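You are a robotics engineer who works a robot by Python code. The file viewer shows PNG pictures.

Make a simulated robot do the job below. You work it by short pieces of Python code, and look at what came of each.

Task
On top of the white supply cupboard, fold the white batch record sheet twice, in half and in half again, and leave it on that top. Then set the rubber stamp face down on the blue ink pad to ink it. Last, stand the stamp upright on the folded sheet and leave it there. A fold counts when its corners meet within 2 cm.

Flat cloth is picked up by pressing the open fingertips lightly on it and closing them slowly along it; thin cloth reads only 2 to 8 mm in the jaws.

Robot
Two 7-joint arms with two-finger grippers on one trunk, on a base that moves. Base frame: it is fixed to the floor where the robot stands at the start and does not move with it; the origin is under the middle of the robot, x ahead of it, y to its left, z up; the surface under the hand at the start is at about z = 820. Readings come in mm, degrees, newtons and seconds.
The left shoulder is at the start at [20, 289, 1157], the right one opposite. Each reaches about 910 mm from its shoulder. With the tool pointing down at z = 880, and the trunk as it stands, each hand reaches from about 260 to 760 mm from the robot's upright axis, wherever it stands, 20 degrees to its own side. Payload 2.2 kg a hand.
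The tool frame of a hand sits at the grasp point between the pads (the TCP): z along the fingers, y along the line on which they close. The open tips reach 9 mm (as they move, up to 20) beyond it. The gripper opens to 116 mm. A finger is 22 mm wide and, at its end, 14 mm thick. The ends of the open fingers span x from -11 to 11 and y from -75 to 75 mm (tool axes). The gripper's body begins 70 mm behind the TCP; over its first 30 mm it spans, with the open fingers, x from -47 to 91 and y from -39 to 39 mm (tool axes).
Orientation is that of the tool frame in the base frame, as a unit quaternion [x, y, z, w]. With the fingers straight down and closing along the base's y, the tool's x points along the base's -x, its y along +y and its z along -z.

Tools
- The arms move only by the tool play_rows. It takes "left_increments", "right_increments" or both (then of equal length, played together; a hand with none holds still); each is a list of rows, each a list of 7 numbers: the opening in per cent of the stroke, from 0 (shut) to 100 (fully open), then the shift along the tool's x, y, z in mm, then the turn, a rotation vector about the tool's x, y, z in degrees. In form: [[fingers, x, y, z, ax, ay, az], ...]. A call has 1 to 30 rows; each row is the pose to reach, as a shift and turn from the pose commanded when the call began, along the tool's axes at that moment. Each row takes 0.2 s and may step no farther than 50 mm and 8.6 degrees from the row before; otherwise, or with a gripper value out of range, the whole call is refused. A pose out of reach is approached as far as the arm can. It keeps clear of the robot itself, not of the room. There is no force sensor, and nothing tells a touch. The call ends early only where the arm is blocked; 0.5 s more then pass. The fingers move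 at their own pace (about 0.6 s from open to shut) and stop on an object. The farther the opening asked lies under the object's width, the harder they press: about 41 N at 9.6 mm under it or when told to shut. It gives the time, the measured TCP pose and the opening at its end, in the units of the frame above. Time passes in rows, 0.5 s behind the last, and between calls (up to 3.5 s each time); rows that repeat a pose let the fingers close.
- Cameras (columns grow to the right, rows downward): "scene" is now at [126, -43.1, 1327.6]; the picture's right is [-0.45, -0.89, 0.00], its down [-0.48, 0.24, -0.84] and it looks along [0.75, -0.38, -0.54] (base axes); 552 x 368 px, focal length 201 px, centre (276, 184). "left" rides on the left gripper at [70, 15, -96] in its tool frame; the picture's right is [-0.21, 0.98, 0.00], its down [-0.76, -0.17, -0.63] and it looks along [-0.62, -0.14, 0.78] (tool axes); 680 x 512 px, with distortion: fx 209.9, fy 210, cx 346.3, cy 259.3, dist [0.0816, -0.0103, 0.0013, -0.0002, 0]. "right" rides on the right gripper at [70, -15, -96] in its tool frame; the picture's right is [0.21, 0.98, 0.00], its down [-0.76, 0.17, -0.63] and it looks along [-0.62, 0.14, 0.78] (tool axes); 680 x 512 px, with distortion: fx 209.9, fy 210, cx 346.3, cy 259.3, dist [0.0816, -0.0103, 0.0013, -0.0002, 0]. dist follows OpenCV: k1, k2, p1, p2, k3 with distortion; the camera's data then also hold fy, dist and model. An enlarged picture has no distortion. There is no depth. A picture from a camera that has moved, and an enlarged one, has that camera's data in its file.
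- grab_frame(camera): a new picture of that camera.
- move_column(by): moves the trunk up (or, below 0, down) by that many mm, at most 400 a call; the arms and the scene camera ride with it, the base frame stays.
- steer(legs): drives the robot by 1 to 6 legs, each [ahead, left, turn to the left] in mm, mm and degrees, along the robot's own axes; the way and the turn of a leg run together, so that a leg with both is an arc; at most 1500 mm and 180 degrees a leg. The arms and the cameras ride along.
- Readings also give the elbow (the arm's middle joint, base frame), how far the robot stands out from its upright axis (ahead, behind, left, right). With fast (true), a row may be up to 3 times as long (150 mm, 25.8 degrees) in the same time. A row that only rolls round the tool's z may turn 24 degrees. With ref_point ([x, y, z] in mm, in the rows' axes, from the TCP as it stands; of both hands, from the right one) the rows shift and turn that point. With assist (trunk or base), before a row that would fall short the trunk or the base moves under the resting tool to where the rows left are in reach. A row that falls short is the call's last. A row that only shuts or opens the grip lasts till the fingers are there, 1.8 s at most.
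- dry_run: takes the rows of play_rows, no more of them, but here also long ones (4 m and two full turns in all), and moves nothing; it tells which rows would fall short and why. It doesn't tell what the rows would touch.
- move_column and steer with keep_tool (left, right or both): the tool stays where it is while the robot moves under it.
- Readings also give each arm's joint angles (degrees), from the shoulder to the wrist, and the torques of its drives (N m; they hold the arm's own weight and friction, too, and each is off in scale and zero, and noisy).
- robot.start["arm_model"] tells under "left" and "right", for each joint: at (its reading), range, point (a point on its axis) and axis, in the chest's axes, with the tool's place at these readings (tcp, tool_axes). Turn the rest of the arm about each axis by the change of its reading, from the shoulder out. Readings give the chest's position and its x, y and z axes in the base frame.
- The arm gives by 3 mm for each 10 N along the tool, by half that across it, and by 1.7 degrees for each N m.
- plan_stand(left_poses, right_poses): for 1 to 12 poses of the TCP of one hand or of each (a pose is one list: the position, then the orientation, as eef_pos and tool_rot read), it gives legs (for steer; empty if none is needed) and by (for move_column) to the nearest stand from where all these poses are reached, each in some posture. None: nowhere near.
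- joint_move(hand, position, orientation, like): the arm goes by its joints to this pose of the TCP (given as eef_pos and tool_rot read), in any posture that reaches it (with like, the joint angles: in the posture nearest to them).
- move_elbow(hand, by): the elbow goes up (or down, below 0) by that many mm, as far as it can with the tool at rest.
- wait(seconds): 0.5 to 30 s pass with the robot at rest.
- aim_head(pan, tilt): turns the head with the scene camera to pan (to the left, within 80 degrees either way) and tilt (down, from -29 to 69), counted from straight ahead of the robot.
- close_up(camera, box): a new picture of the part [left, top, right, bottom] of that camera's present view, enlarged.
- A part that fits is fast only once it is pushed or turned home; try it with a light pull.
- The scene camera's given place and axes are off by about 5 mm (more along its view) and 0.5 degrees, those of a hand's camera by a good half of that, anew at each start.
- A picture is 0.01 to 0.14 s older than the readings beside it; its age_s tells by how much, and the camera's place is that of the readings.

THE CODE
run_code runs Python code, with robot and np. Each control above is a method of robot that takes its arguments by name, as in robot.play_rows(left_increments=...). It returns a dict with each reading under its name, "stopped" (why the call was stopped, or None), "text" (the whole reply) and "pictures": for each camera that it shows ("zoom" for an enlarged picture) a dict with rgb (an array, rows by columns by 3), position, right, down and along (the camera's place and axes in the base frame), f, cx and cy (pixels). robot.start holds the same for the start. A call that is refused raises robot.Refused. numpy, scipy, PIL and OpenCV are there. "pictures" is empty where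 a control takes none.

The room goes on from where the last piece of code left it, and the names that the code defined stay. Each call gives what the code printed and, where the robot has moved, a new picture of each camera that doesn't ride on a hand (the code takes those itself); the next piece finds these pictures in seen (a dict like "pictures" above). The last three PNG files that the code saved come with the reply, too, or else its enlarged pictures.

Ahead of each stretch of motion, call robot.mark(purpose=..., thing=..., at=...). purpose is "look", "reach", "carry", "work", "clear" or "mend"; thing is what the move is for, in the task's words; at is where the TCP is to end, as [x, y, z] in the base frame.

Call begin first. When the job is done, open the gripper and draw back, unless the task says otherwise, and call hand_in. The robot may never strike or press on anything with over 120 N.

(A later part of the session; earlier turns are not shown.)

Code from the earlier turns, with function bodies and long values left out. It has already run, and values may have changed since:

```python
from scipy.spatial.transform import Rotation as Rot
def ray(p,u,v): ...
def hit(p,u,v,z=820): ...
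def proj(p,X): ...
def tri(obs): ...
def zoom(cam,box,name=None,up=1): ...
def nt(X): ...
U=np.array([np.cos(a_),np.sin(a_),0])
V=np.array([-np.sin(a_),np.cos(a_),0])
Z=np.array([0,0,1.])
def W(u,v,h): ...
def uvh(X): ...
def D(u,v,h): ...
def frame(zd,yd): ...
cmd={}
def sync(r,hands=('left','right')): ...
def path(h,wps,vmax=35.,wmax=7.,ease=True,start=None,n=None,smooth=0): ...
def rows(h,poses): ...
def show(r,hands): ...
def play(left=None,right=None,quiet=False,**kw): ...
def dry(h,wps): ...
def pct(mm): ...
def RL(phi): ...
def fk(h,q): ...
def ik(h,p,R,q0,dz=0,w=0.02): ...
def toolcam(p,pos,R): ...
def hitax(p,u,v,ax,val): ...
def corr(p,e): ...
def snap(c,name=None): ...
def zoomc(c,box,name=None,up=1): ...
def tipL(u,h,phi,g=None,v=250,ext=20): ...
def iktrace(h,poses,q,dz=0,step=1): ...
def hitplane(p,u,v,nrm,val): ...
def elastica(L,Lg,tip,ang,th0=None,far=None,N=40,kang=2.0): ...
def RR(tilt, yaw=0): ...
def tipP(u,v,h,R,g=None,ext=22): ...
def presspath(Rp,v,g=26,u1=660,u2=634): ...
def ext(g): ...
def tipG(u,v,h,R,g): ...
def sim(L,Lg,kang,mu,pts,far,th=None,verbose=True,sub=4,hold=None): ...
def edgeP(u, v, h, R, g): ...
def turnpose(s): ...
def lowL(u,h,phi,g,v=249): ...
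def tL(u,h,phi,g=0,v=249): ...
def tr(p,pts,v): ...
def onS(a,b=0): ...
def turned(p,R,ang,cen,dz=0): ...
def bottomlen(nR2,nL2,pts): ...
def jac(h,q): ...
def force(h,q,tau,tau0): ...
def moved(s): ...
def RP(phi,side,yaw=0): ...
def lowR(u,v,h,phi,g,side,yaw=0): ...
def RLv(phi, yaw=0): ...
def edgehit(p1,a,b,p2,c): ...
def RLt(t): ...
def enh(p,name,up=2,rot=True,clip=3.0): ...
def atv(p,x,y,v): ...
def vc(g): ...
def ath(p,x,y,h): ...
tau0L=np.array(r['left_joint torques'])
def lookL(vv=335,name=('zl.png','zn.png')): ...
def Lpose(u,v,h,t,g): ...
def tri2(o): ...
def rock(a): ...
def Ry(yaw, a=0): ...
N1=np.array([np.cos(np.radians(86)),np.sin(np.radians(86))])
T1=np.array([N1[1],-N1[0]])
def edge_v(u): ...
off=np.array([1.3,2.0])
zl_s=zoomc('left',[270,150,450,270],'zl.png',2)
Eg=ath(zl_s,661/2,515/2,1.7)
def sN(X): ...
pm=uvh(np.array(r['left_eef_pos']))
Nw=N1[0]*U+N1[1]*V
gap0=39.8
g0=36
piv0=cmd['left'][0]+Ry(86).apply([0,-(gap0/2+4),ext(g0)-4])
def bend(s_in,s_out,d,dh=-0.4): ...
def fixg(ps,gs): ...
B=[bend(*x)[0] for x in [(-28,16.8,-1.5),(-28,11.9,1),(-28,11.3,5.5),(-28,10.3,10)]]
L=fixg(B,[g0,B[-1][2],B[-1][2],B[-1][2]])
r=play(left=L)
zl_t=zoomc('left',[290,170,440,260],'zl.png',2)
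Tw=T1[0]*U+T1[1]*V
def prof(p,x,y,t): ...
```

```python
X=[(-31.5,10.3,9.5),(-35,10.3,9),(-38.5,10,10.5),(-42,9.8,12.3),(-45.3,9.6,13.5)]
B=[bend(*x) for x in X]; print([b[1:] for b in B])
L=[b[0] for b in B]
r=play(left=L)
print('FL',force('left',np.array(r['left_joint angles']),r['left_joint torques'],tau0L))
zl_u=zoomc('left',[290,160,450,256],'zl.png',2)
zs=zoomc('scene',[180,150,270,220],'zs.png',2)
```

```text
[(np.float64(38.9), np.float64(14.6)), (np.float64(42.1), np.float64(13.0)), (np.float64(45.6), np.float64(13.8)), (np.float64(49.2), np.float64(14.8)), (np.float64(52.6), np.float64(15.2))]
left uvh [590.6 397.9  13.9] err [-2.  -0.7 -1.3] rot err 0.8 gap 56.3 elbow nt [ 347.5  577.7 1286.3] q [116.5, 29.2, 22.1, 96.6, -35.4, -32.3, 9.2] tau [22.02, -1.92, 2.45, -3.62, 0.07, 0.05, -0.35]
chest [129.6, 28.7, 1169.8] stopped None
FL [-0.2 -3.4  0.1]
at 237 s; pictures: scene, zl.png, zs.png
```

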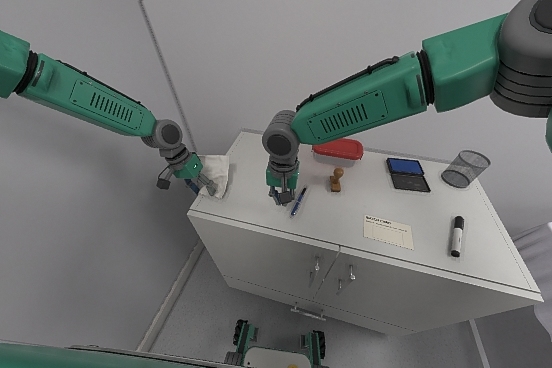

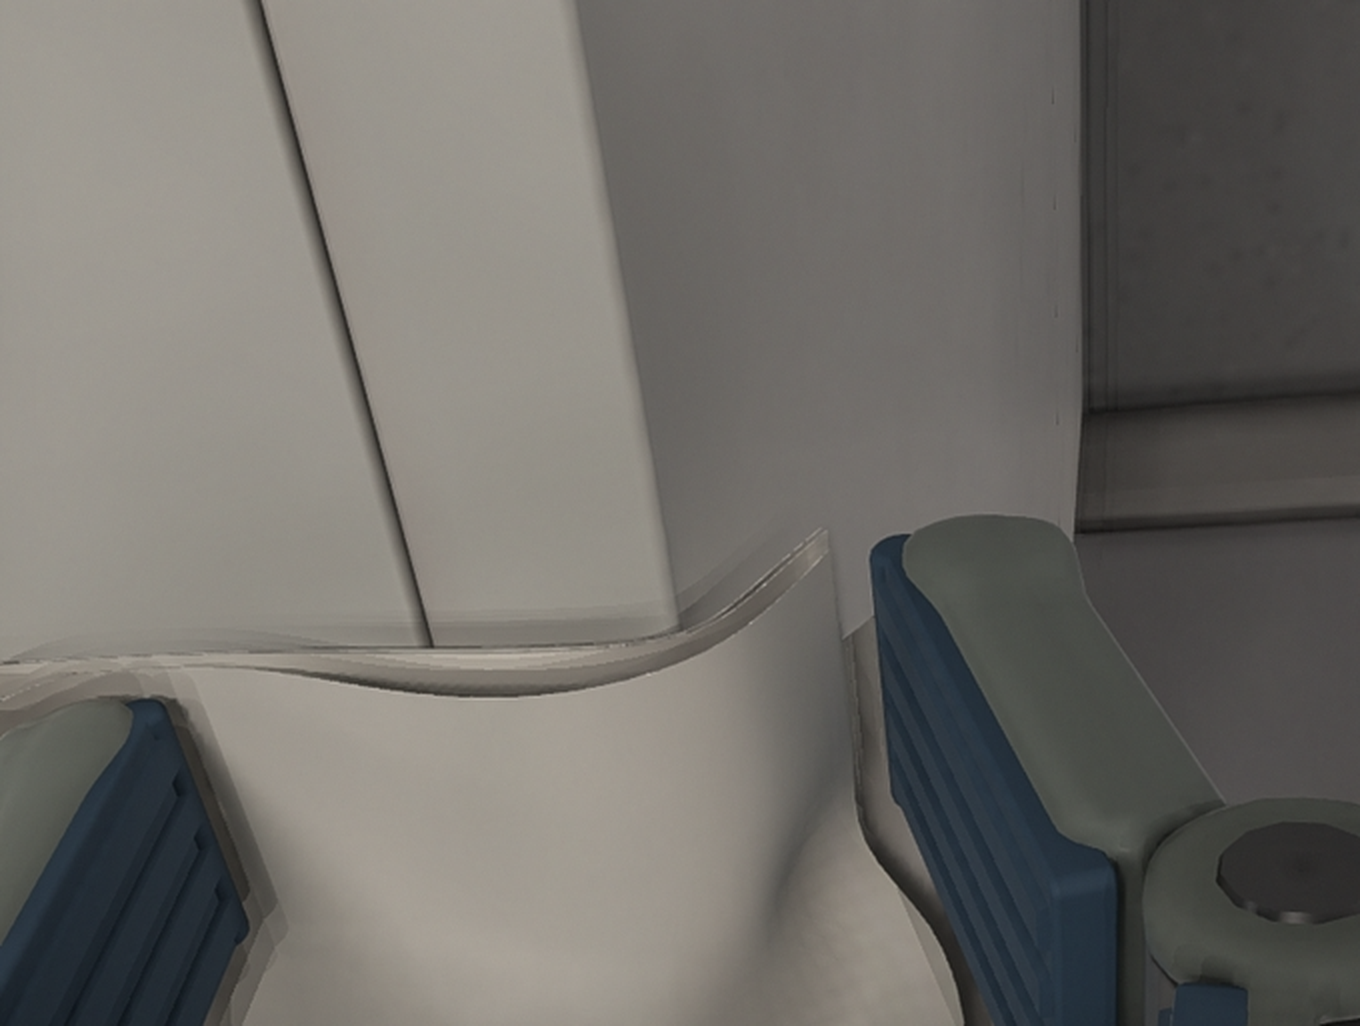

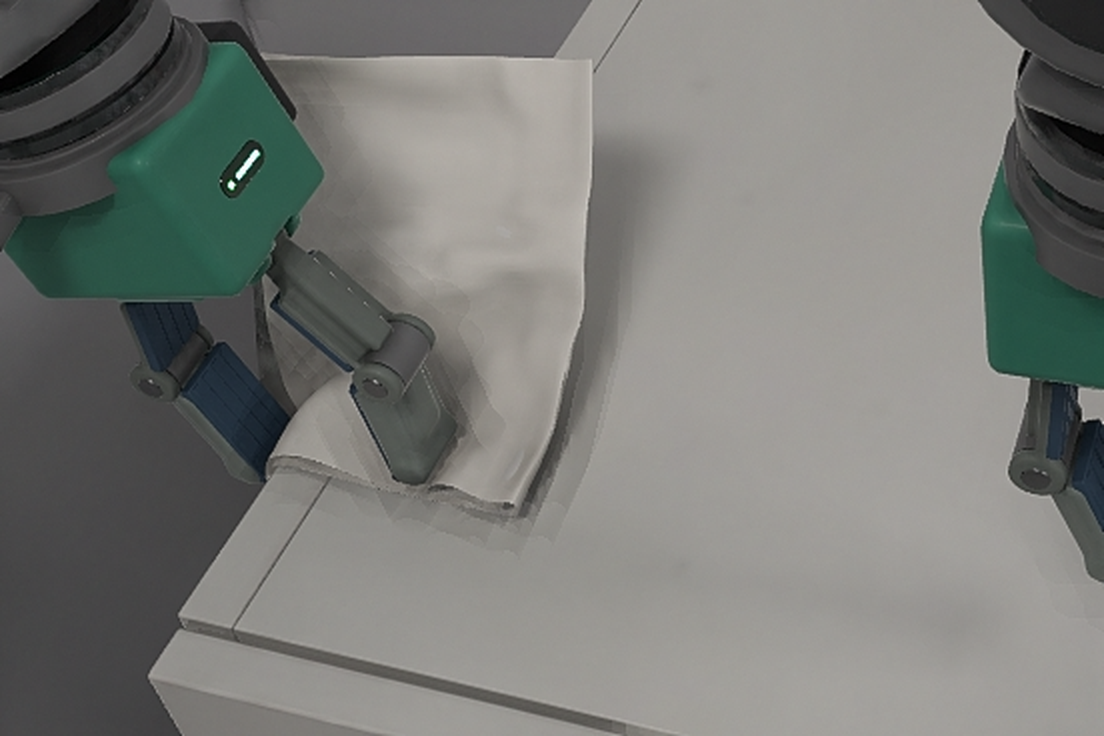

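```python
print('edge',sN(ath(zl_u,678/2,625/2,1.7)))
for x,y in [(100,672),(200,668),(350,686),(490,698),(620,682),(720,643),(790,590),(829,553)]: print('L4',[prof(zl_u,x,y,t) for t in (-3,-1,1)])
for x,y in [(100,658),(430,648),(600,645),(690,629),(760,583),(822,528)]: print('L1',[prof(zl_u,x,y,t) for t in (-5,-3)])
print('L3',[prof(zl_u,843,640,t) for t in (6,8)],[prof(zl_u,875,618,t) for t in (6,8)],'finger',[prof(zl_u,872,552,t) for t in (0,2)])
```

```text
edge (np.float64(-1.4959995177248213), np.float64(0.18752606376512904))
L4 [array([-39.9,   9.7]), array([-42.3,   6.5]), array([-44.6,   3.2])]
L4 [array([-32.2,   9.7]), array([-34.3,   6.5]), array([-36.3,   3.3])]
L4 [array([-20.2,  12.6]), array([-21.9,   9.4]), array([-23.5,   6.3])]
L4 [array([-10.3,  14.5]), array([-11.6,  11.4]), array([-12.9,   8.4])]
L4 [array([-2.3, 13.2]), array([-3.4, 10.1]), array([-4.4,  7. ])]
L4 [array([3.1, 9.3]), array([2.2, 6. ]), array([1.4, 2.8])]
L4 [array([6.4, 3.4]), array([5.7, 0. ]), array([ 5. , -3.4])]
L4 [array([ 8.3, -0.9]), array([ 7.6, -4.5]), array([ 7. , -8.1])]
L1 [array([-38.4,  11.2]), array([-40.8,   7.9])]
L1 [array([-14.5,  11.7]), array([-16.1,   8.4])]
L1 [array([-3.5, 12.2]), array([-4.6,  8.9])]
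L1 [array([ 1.8, 10.8]), array([0.9, 7.5])]
L1 [array([5.2, 5.9]), array([4.4, 2.4])]
L1 [array([ 8.1, -0.5]), array([ 7.4, -4.2])]
L3 [array([ 7.8, -5. ]), array([ 7.3, -8.2])] [array([ 9.7, -7.7]), array([  9.2, -11. ])] finger [array([10.1, -6.1]), array([ 9.6, -9.7])]
at 237 s; pictures: none, as the robot has not moved
```

```python
X=[(-45.3,9.6,11.0,-2.2),(-48.7,9.8,10.5,-2.4),(-52.1,10,10.5,-2.4),(-55.5,10,10.8,-2.4),(-59,10,11,-2.4)]
B=[bend(*x) for x in X]; print([b[1:] for b in B])
L=[b[0] for b in B]; L[0]=(L[0][0],L[0][1],cmd['left'][2])
r=play(left=L)
print('FL',force('left',np.array(r['left_joint angles']),r['left_joint torques'],tau0L))
zl_v=zoomc('left',[290,160,450,256],'zl.png',2)
zs=zoomc('scene',[180,150,270,220],'zs.png',2)
```

```text
[(np.float64(51.9), np.float64(12.8)), (np.float64(55.2), np.float64(11.5)), (np.float64(58.7), np.float64(10.9)), (np.float64(62.1), np.float64(10.6)), (np.float64(65.6), np.float64(10.2))]
left uvh [590.  388.9  14.2] err [-2.  -1.5  0.2] rot err 0.6 gap 67.8 elbow nt [ 366.5  546.4 1303.1] q [118.3, 23.3, 18.9, 97.9, -36.4, -30.0, 14.1] tau [22.72, -2.15, 1.07, -3.52, -0.1, 0.26, -0.17]
chest [129.2, 28.4, 1169.9] stopped None
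FL [-1.5 -4.7  1.4]
at 238 s; pictures: scene, zl.png, zs.png
```

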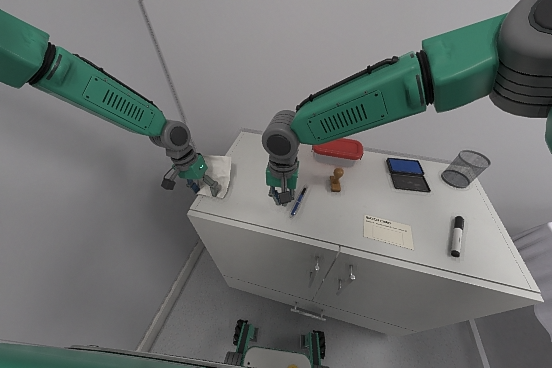

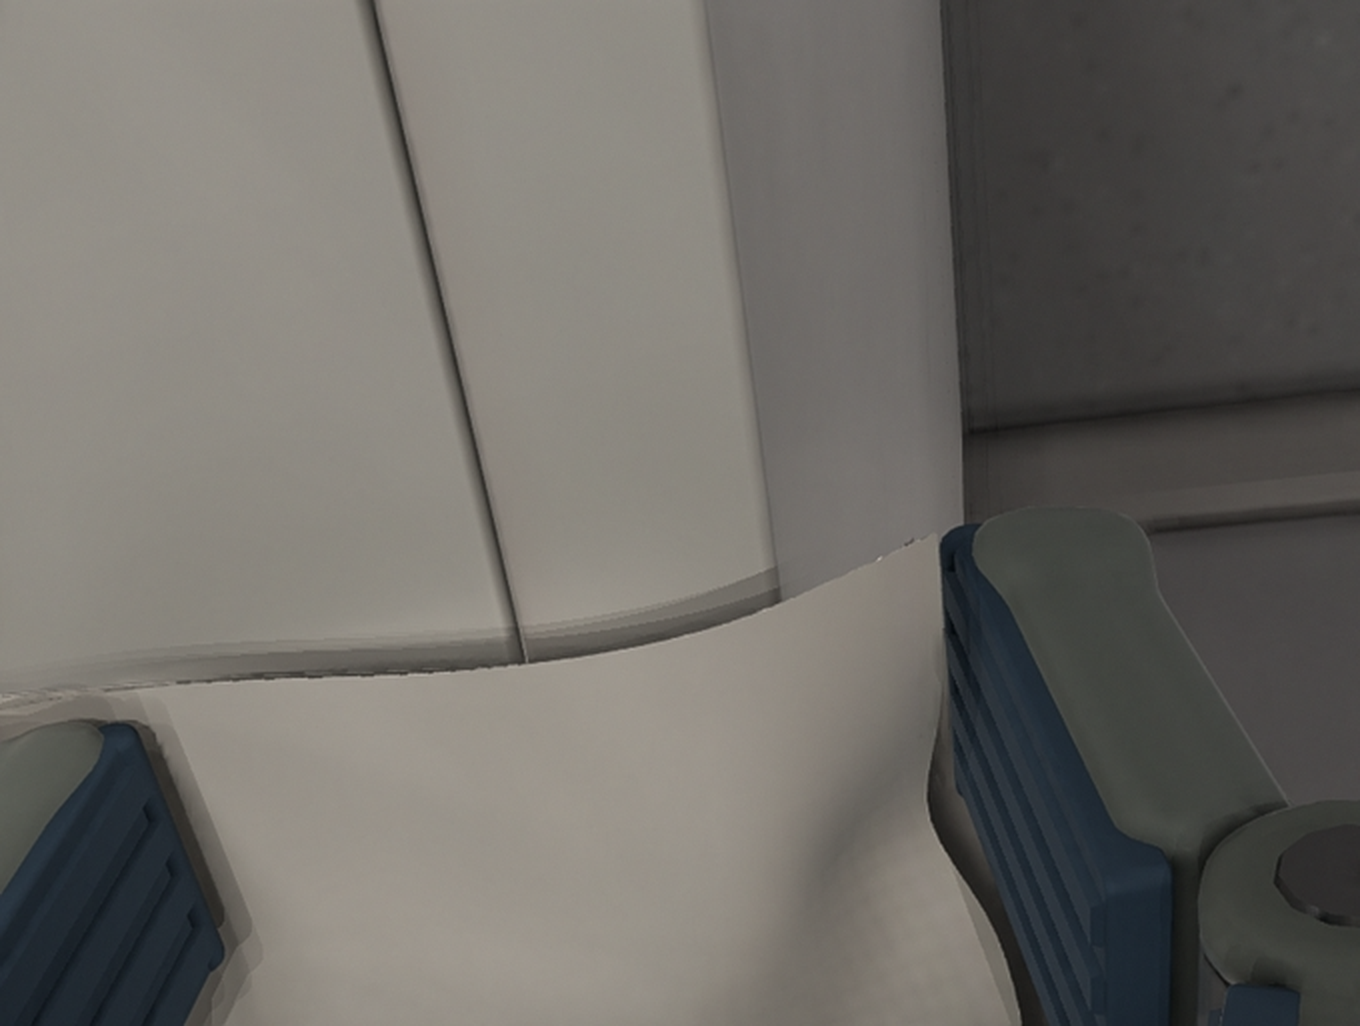

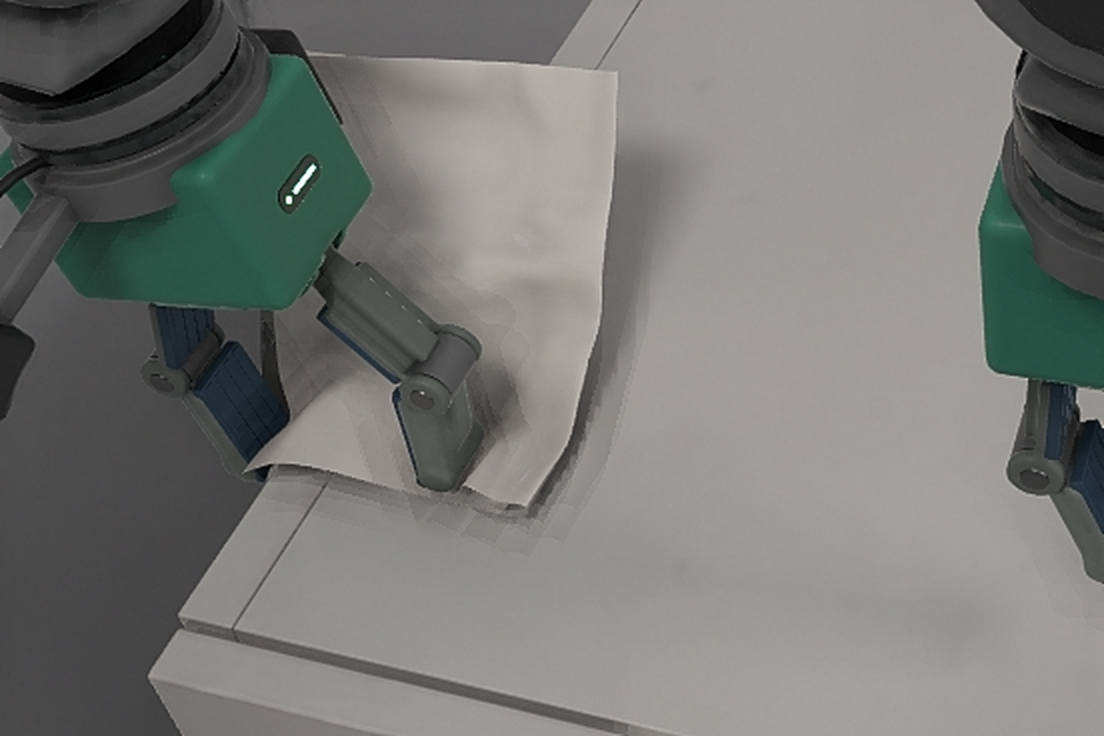

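```python
zs4=zoomc('scene',[190,178,226,202]); enh(zs4,'zs.png')
zc5=zoomc('left',[365,195,435,265]); enh(zc5,'zc.png')
pr=snap('right'); a=proj(pr,W(590,415,0)); print(a)
zr12=zoomc('right',[int(a[0])-110,int(a[1])-50,min(679,int(a[0])+30),int(a[1])+55],'zr.png',2)
```

```text
[609.2 278.6]
at 238 s; pictures: zs.png, zc.png, zr.png
```

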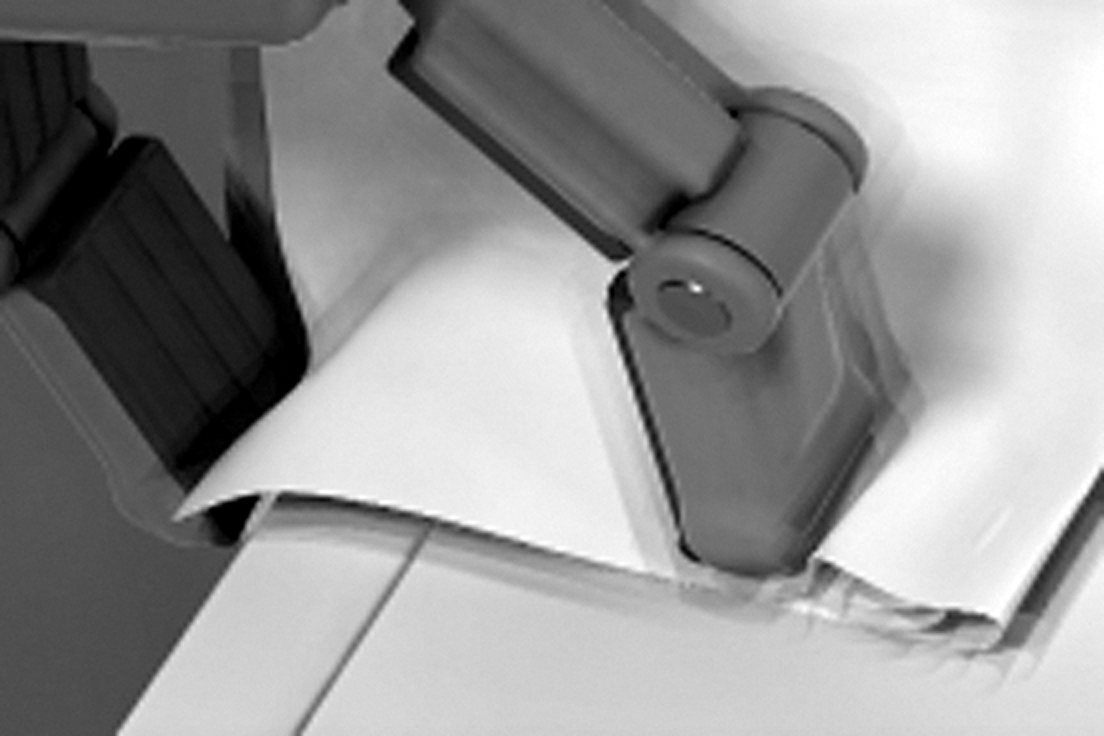

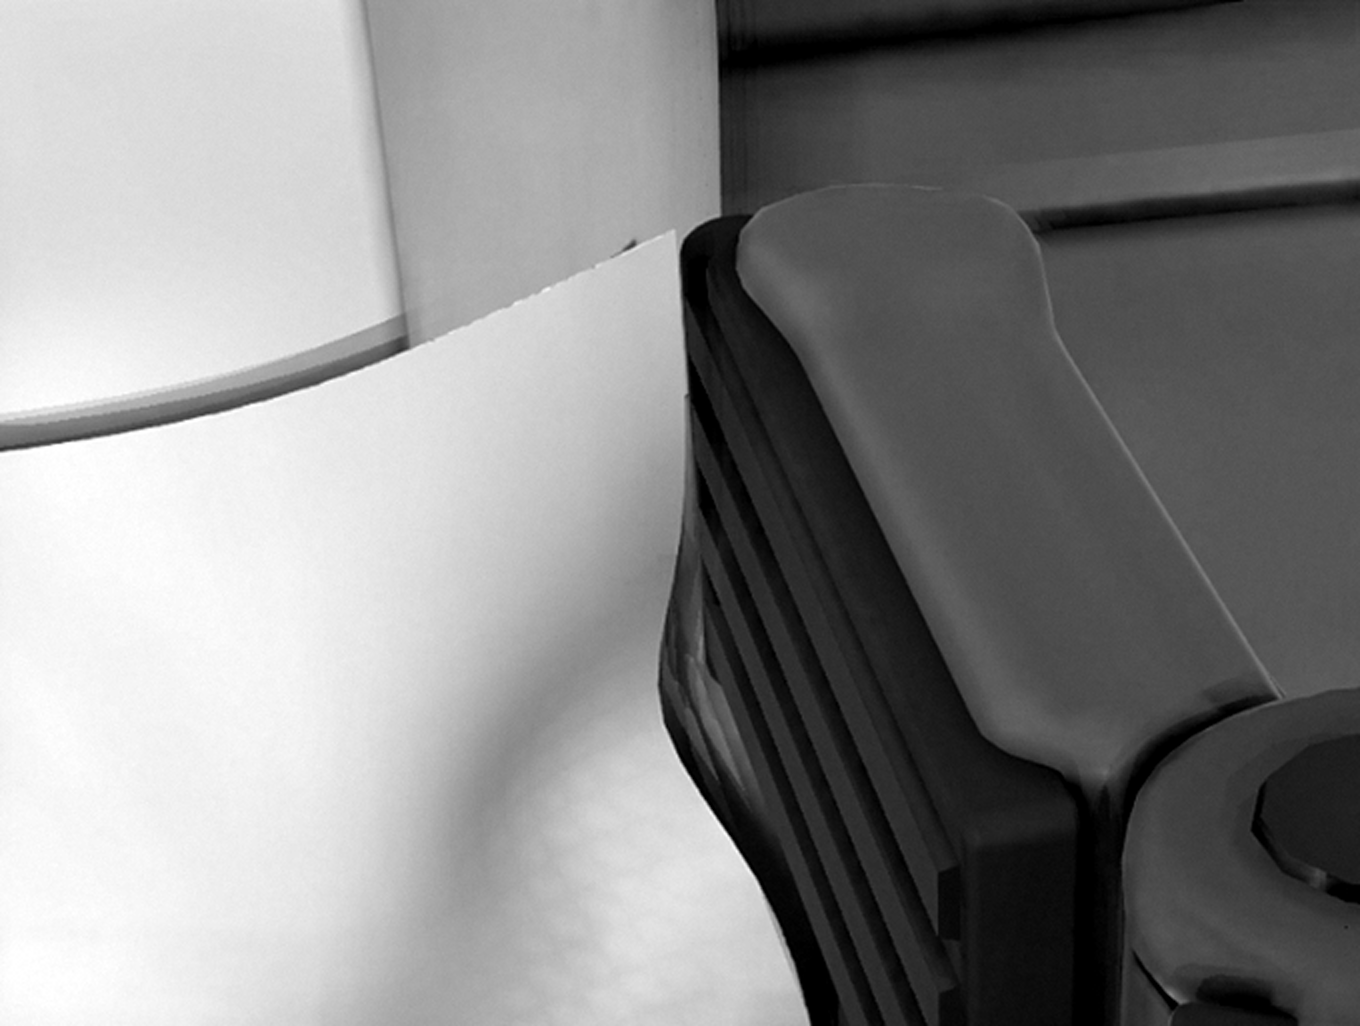

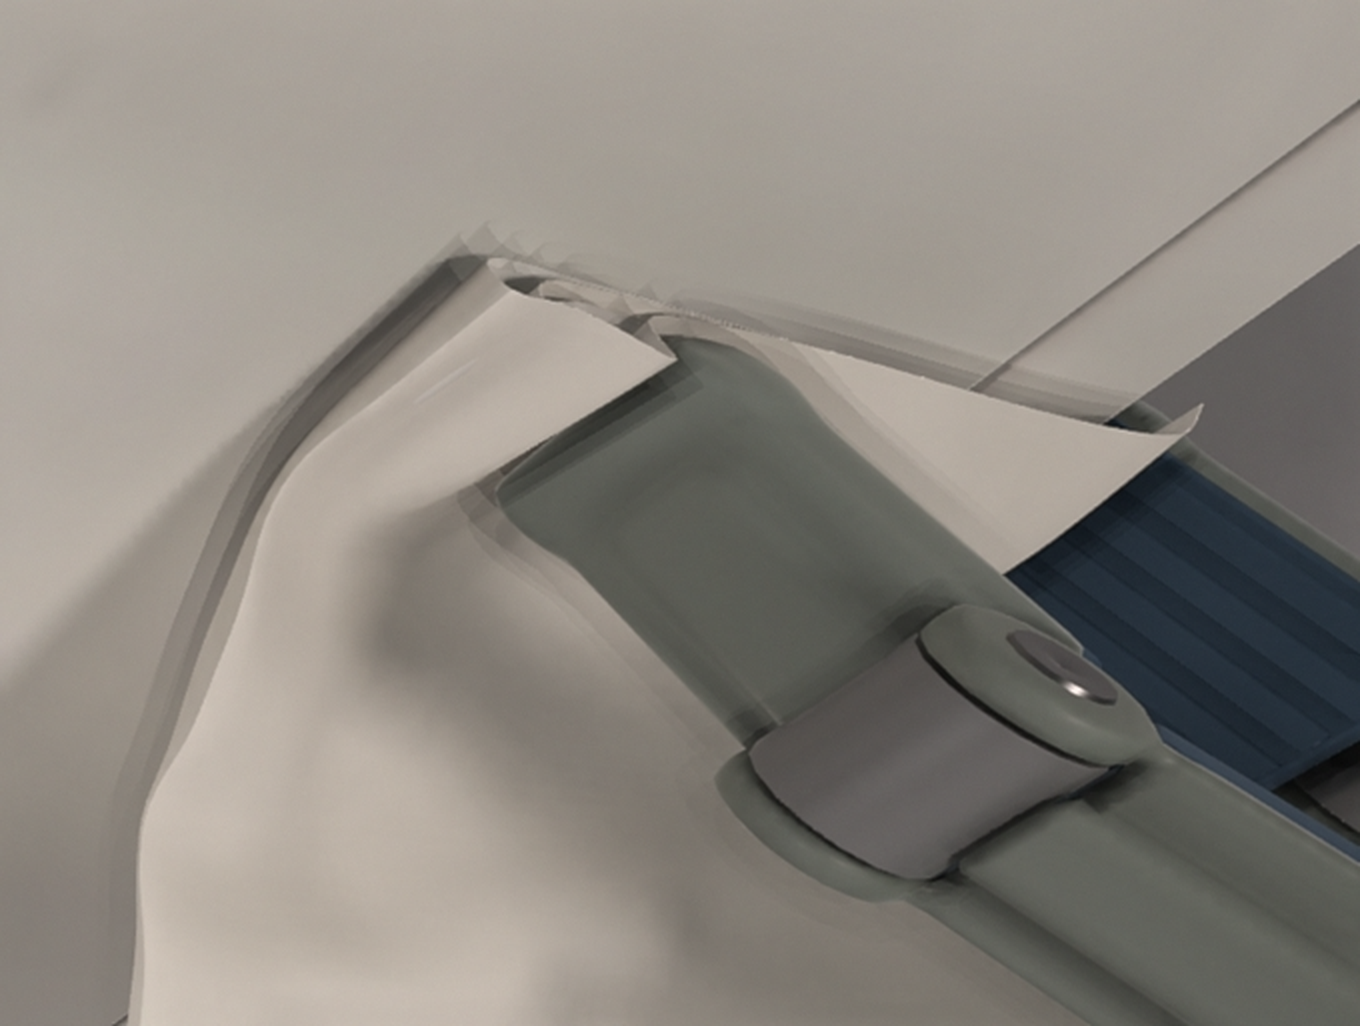

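```python
gcur=cmd['left'][2]
B=[bend(*x)[0] for x in [(-58,11.6,6,-2.0),(-56.5,13.4,1,-1.6),(-55.5,14.8,-1.5,-1.2)]]
L=[(b[0],b[1],gcur) for b in B]
print([round(b[2],1) for b in B],gcur)
pT=L[-1][0]
L+=[(pT+h*Z-k*Nw,Ry(86),gcur) for h,k in [(7,0),(18,0),(30,0)]]
Rlook=Rot.from_rotvec(np.radians(20)*Nw)*Ry(86)
print(Rlook.apply([0,0,1])@U)
```

```text
[np.float64(58.0), np.float64(57.8), np.float64(58.0)] 58.21322734668065
-0.3411869994463997
at 238 s; pictures: none, as the robot has not moved
```

```python
L=[(b[0],b[1],gcur) for b in B]+[(pT+h*Z+k*Tw,Ry(86),gcur) for h,k in [(7,0),(18,0),(31,1),(38,4)]]
robot.mark(purpose='clear',thing='batch record sheet',at=[float(x) for x in L[-1][0]])
r=play(left=L)
pl=snap('left'); a=proj(pl,W(580,335,10)); b=proj(pl,W(580,445,10)); print(a,b)
zl_w=zoomc('left',[int(a[0])-15,int(b[1])-35,int(b[0])+10,int(a[1])+35],'zl.png',2)
zs5=zoomc('scene',[186,152,256,206],'zs.png',2)
pr=snap('right'); a=proj(pr,W(590,415,0))
zr13=zoomc('right',[int(a[0])-130,int(a[1])-50,min(679,int(a[0])+50),int(a[1])+85],'zr.png',2)
```

```text
left uvh [594.6 389.9  58.5] err [-1.4 -1.4 -1.5] rot err 0.3 gap 66.0 elbow nt [ 364.4  492.2 1358.5] q [125.9, 13.5, 14.0, 100.8, -37.8, -31.8, 22.4] tau [24.34, -0.93, 1.15, -5.87, -0.03, -0.11, -0.38]
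chest [130.7, 27.9, 1170.6] stopped None
[271.6 216.6] [422.9 174. ]
at 240 s; pictures: scene, zl.png, zs.png, zr.png
```

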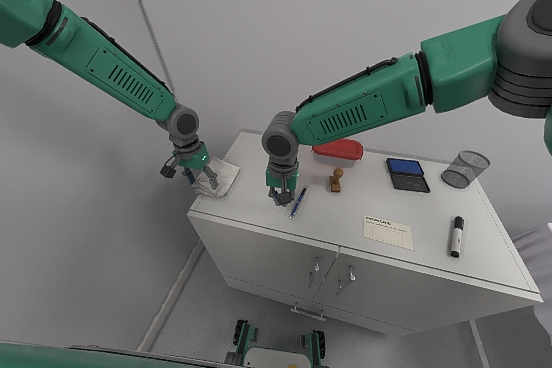

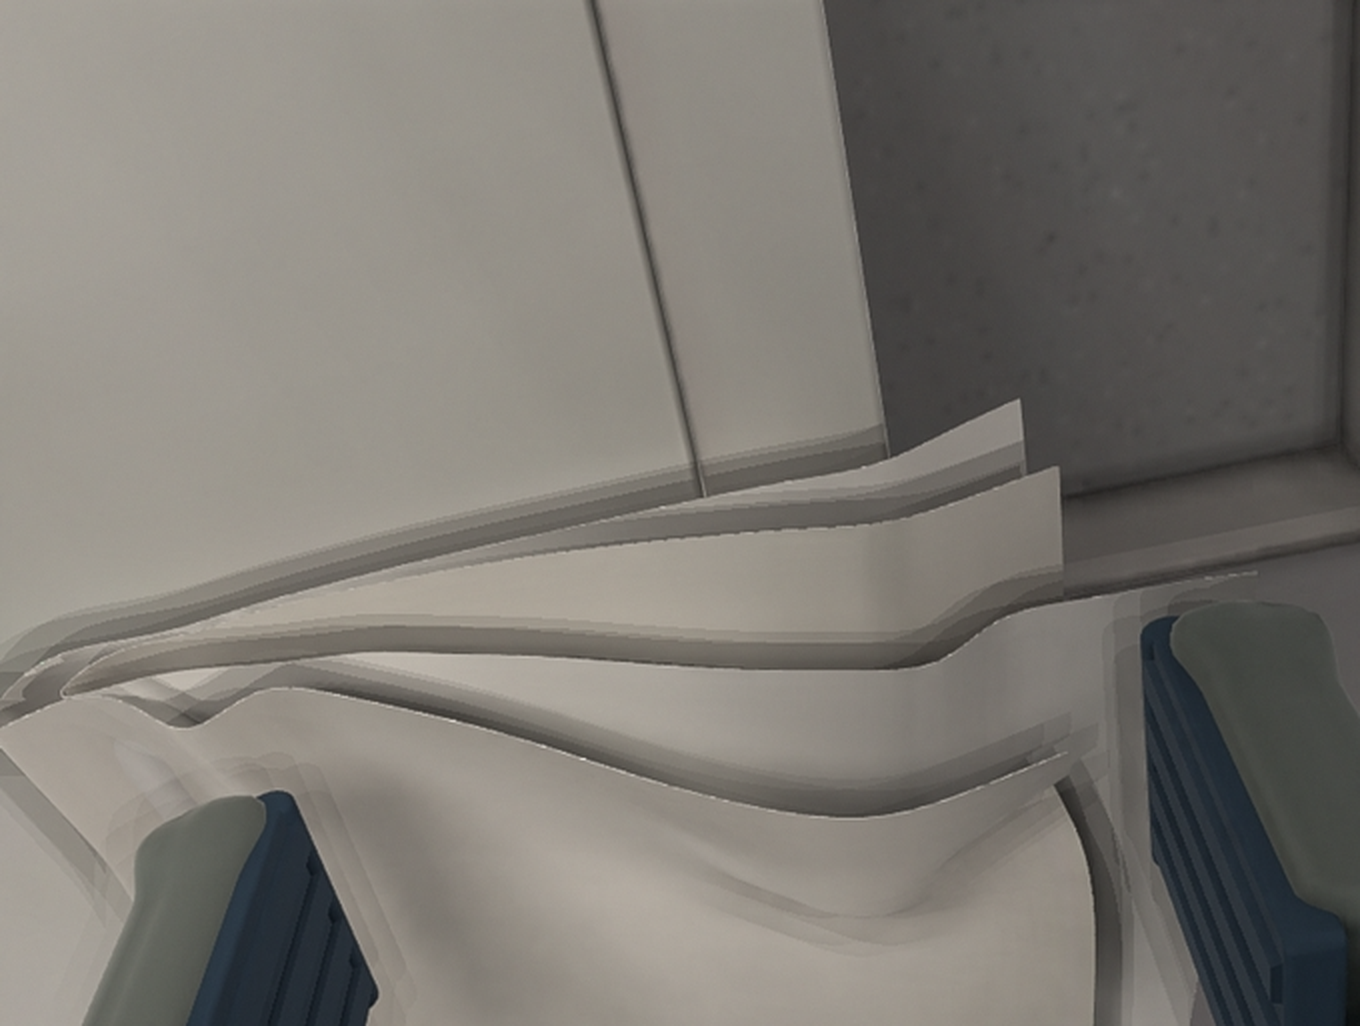

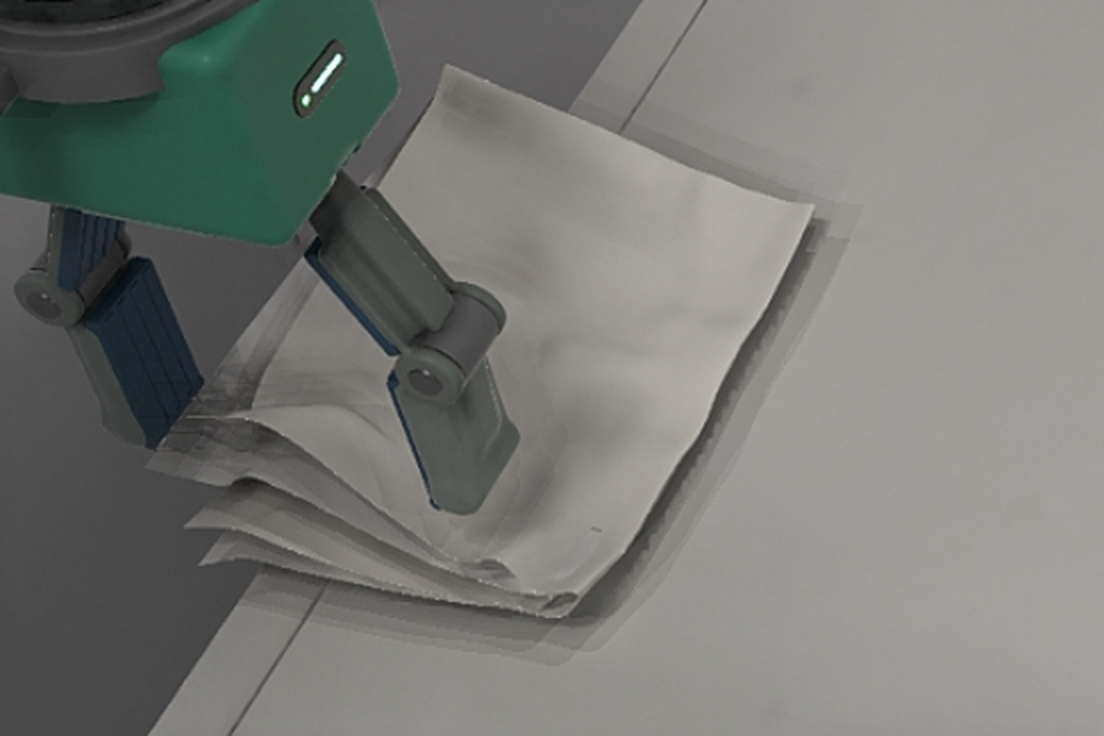

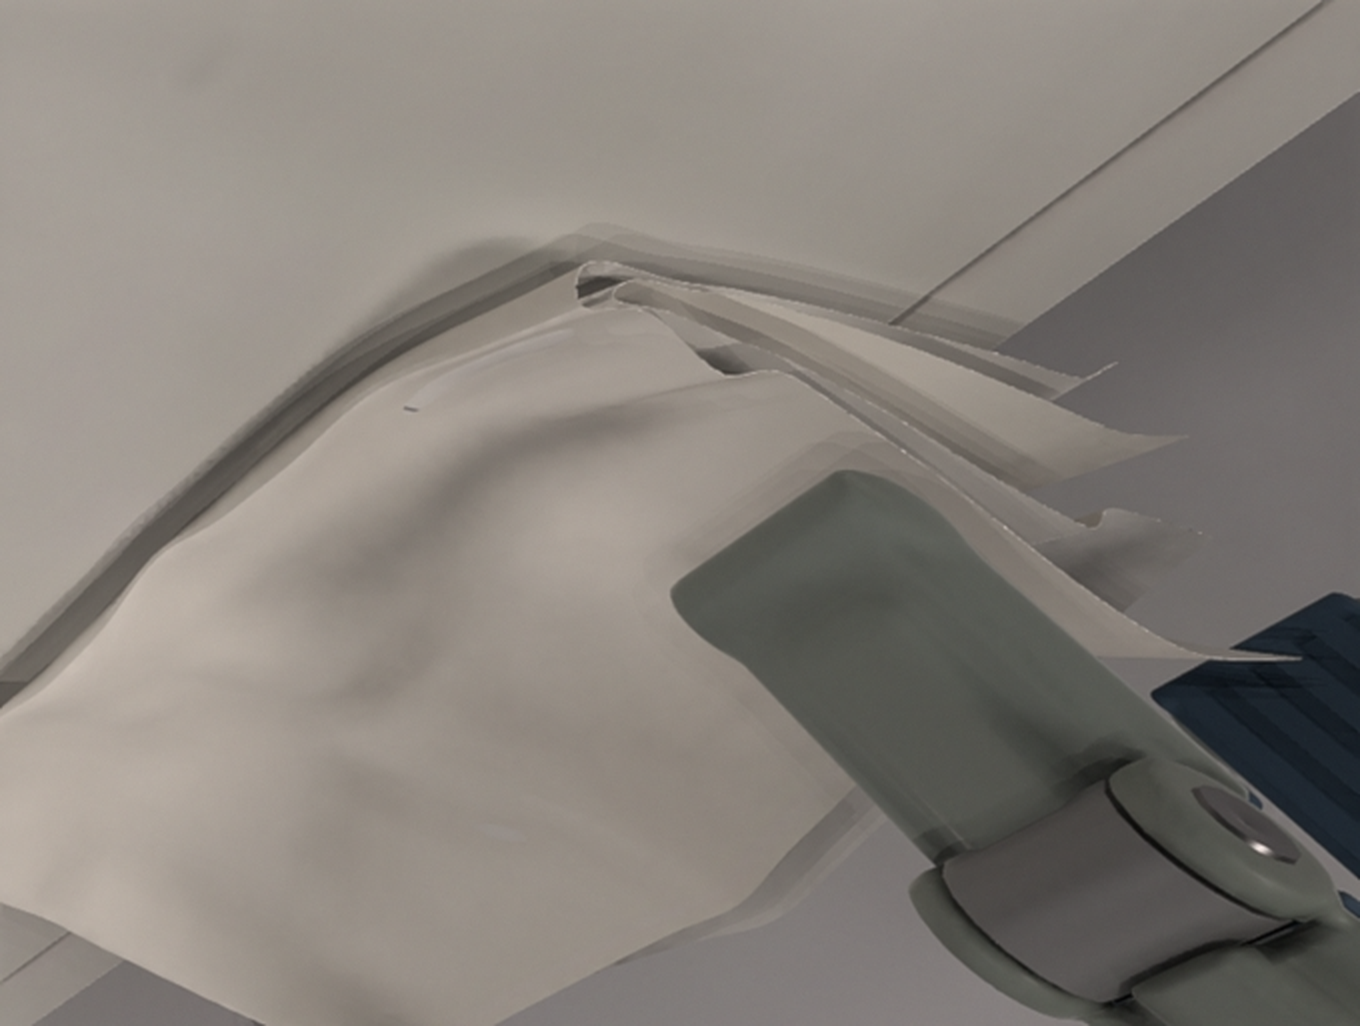

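```python
def st(X):
    X=uvh(X); a,b=sN(X); return np.round([a,b,X[2]],1)
C={}
for n,o in dict(L1=[(1020,399),(199,565),(1116,364)],L2=[(1059,466),(184,527),(1190,436)],L3=[(1257,573),(146,467),(1203,533)],L4=[(1067,752),(187,417),(1301,658)],
     pleat=[(185,727),(505,565),(722,373)],valley=[(295,687),(465,567),(775,371)]).items():
    X,e_=tri([(p,x/2,y/2) for p,(x,y) in zip((zl_w,zs5,zr13),o)]); C[n]=X; print(n,st(X),e_)
print('L4 edge'); 
for x,y in [(0,727),(90,697),(185,727),(295,687),(450,718),(650,778),(850,817),(1067,752)]: print([prof(zl_w,x,y,t) for t in (-4,-1,2)])
print('L3 edge')
for x,y in [(65,693),(200,668),(400,652),(700,668),(920,665),(1010,612),(1257,573)]: print([prof(zl_w,x,y,t) for t in (-1,3,7)])
print('L2 edge')
for x,y in [(150,640),(400,575),(700,540),(880,520),(1059,466)]: print([prof(zl_w,x,y,t) for t in (-6,-3)])
print('L1 edge')
for x,y in [(50,655),(200,620),(450,555),(700,497),(880,462),(1020,399)]: print([prof(zl_w,x,y,t) for t in (-6,-3)])
```

```text
L1 [12.5 -0.7  3.6] [0.4, 1.1, 1.0]
L2 [14.   1.5 14.7] [0.4, 1.1, 1.0]
L3 [29.8 13.4 17.8] [0.4, 0.7, 0.7]
L4 [ 9.5 12.  43.1] [0.3, 0.9, 1.0]
pleat [-66.6   6.1  21.5] [0.7, 1.8, 1.6]
valley [-56.4   5.4  18.7] [0.7, 2.0, 1.6]
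L4 edge
[array([-73.7,  36. ]), array([-77.7,  29.5]), array([-81.6,  22.9])]
[array([-66.5,  33.8]), array([-70.1,  27.1]), array([-73.6,  20.4])]
[array([-55.9,  42.5]), array([-58.9,  36.3]), array([-61.8,  30.1])]
[array([-47.6,  39.4]), array([-50.1,  33. ]), array([-52.6,  26.6])]
[array([-33.8,  49.3]), array([-35.5,  43.4]), array([-37.2,  37.6])]
[array([-18.7,  62.5]), array([-19.6,  57.4]), array([-20.5,  52.3])]
[array([-6.3, 71. ]), array([-6.5, 66.4]), array([-6.7, 61.8])]
[array([ 6.8, 68.2]), array([ 7.3, 63.4]), array([ 7.9, 58.7])]
L3 edge
[array([-73. ,  25.3]), array([-78. ,  16.2]), array([-82.9,   7.2])]
[array([-60.3,  25.7]), array([-64.4,  16.7]), array([-68.4,   7.7])]
[array([-41.5,  30.4]), array([-44.2,  21.7]), array([-47.,  13.])]
[array([-16.2,  43.1]), array([-17.2,  35.4]), array([-18.1,  27.6])]
[array([-0.5, 48.9]), array([-0.3, 41.6]), array([-0.1, 34.2])]
[array([ 6.5, 43.7]), array([ 7.2, 36. ]), array([ 7.9, 28.2])]
[array([23.4, 44.9]), array([25.3, 37.3]), array([27.2, 29.6])]
L2 edge
[array([-61.5,  29.7]), array([-64.9,  22.5])]
[array([-40.4,  26.9]), array([-42.5,  19.6])]
[array([-15.2,  32.1]), array([-15.9,  25. ])]
[array([-1.5, 35.1]), array([-1.4, 28.2])]
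[array([12.2, 31.9]), array([13.1, 24.9])]
L1 edge
[array([-70.8,  28.6]), array([-74.8,  21.3])]
[array([-57.6,  27.7]), array([-60.8,  20.4])]
[array([-36.3,  24.9]), array([-38.3,  17.5])]
[array([-15.3,  23.7]), array([-16. ,  16.1])]
[array([-0.6, 24.2]), array([-0.5, 16.7])]
[array([11.4, 17.1]), array([12.3,  9.2])]
at 240 s; pictures: none, as the robot has not moved
```

```python
def S2(s,t): return Eg[:2]+s*N1+t*T1
R86=Ry(86); g=28
cA=S2(-38,64)+off; cB=cA-128*N1-8*T1
L=path('left',[tipG(*(S2(-21,42)+off),48,R86,54),tipG(*(S2(-34,62)+off),40,R86,34),tipG(*cA,28,R86,g)],vmax=20,smooth=1)
L+=[tipG(*cA,h,R86,g) for h in (19,11,6,4.0)]
L+=path('left',[tipG(*cB,4.0,R86,g)],vmax=22,start=L[-1])
L+=[tipG(*cB,9,R86,g),tipG(*cB,22,R86,g),tipG(*(cB+4*N1-3*T1),40,R86,g),tipG(*(cB+16*N1-14*T1),54,R86,34),tipG(*(cB+26*N1-24*T1),58,R86,40)]
print(len(L),robot.dry_run(left_increments=rows('left',L))['text'])
robot.mark(purpose='mend',thing='batch record sheet (draw it back from the edge)',at=[float(x) for x in tipG(*cB,4,R86,g)[0]])
r=play(left=L)
def look3(c,w=60):
    pl=snap('left'); a=proj(pl,W(*(c-105*N1),10)); b=proj(pl,W(*(c+28*N1),15))
    z1=zoomc('left',[int(a[0])-5,int(b[1])-30,int(b[0])+5,int(a[1])+45],'zl.png',2)
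    ps=snap('scene'); a=proj(ps,W(*(c-40*N1+40*T1),15))
    z2=zoomc('scene',[int(a[0])-33,int(a[1])-24,int(a[0])+33,int(a[1])+20],'zs.png',2)
    pr=snap('right'); a=proj(pr,W(*(c-30*N1+25*T1),15))
    z3=zoomc('right',[int(a[0])-90,int(a[1])-60,min(679,int(a[0])+90),int(a[1])+75],'zr.png',2)
    return z1,z2,z3
cc=S2(13,0)-128*N1-8*T1
z1,z2,z3=look3(cc)
```

```text
22 every row is in reach
left uvh [601.  269.2  77.8] err [-2.6 -1.5 -0.6] rot err 0.5 gap 45.0 elbow nt [ 384.   408.3 1367.3] q [126.4, 1.0, 21.7, 98.3, -32.7, -34.4, 32.0] tau [24.57, 1.83, 0.87, -6.42, 0.04, 0.04, -0.35]
chest [130.8, 27.7, 1171.5] stopped None
at 245 s; pictures: scene, zl.png, zs.png, zr.png
```

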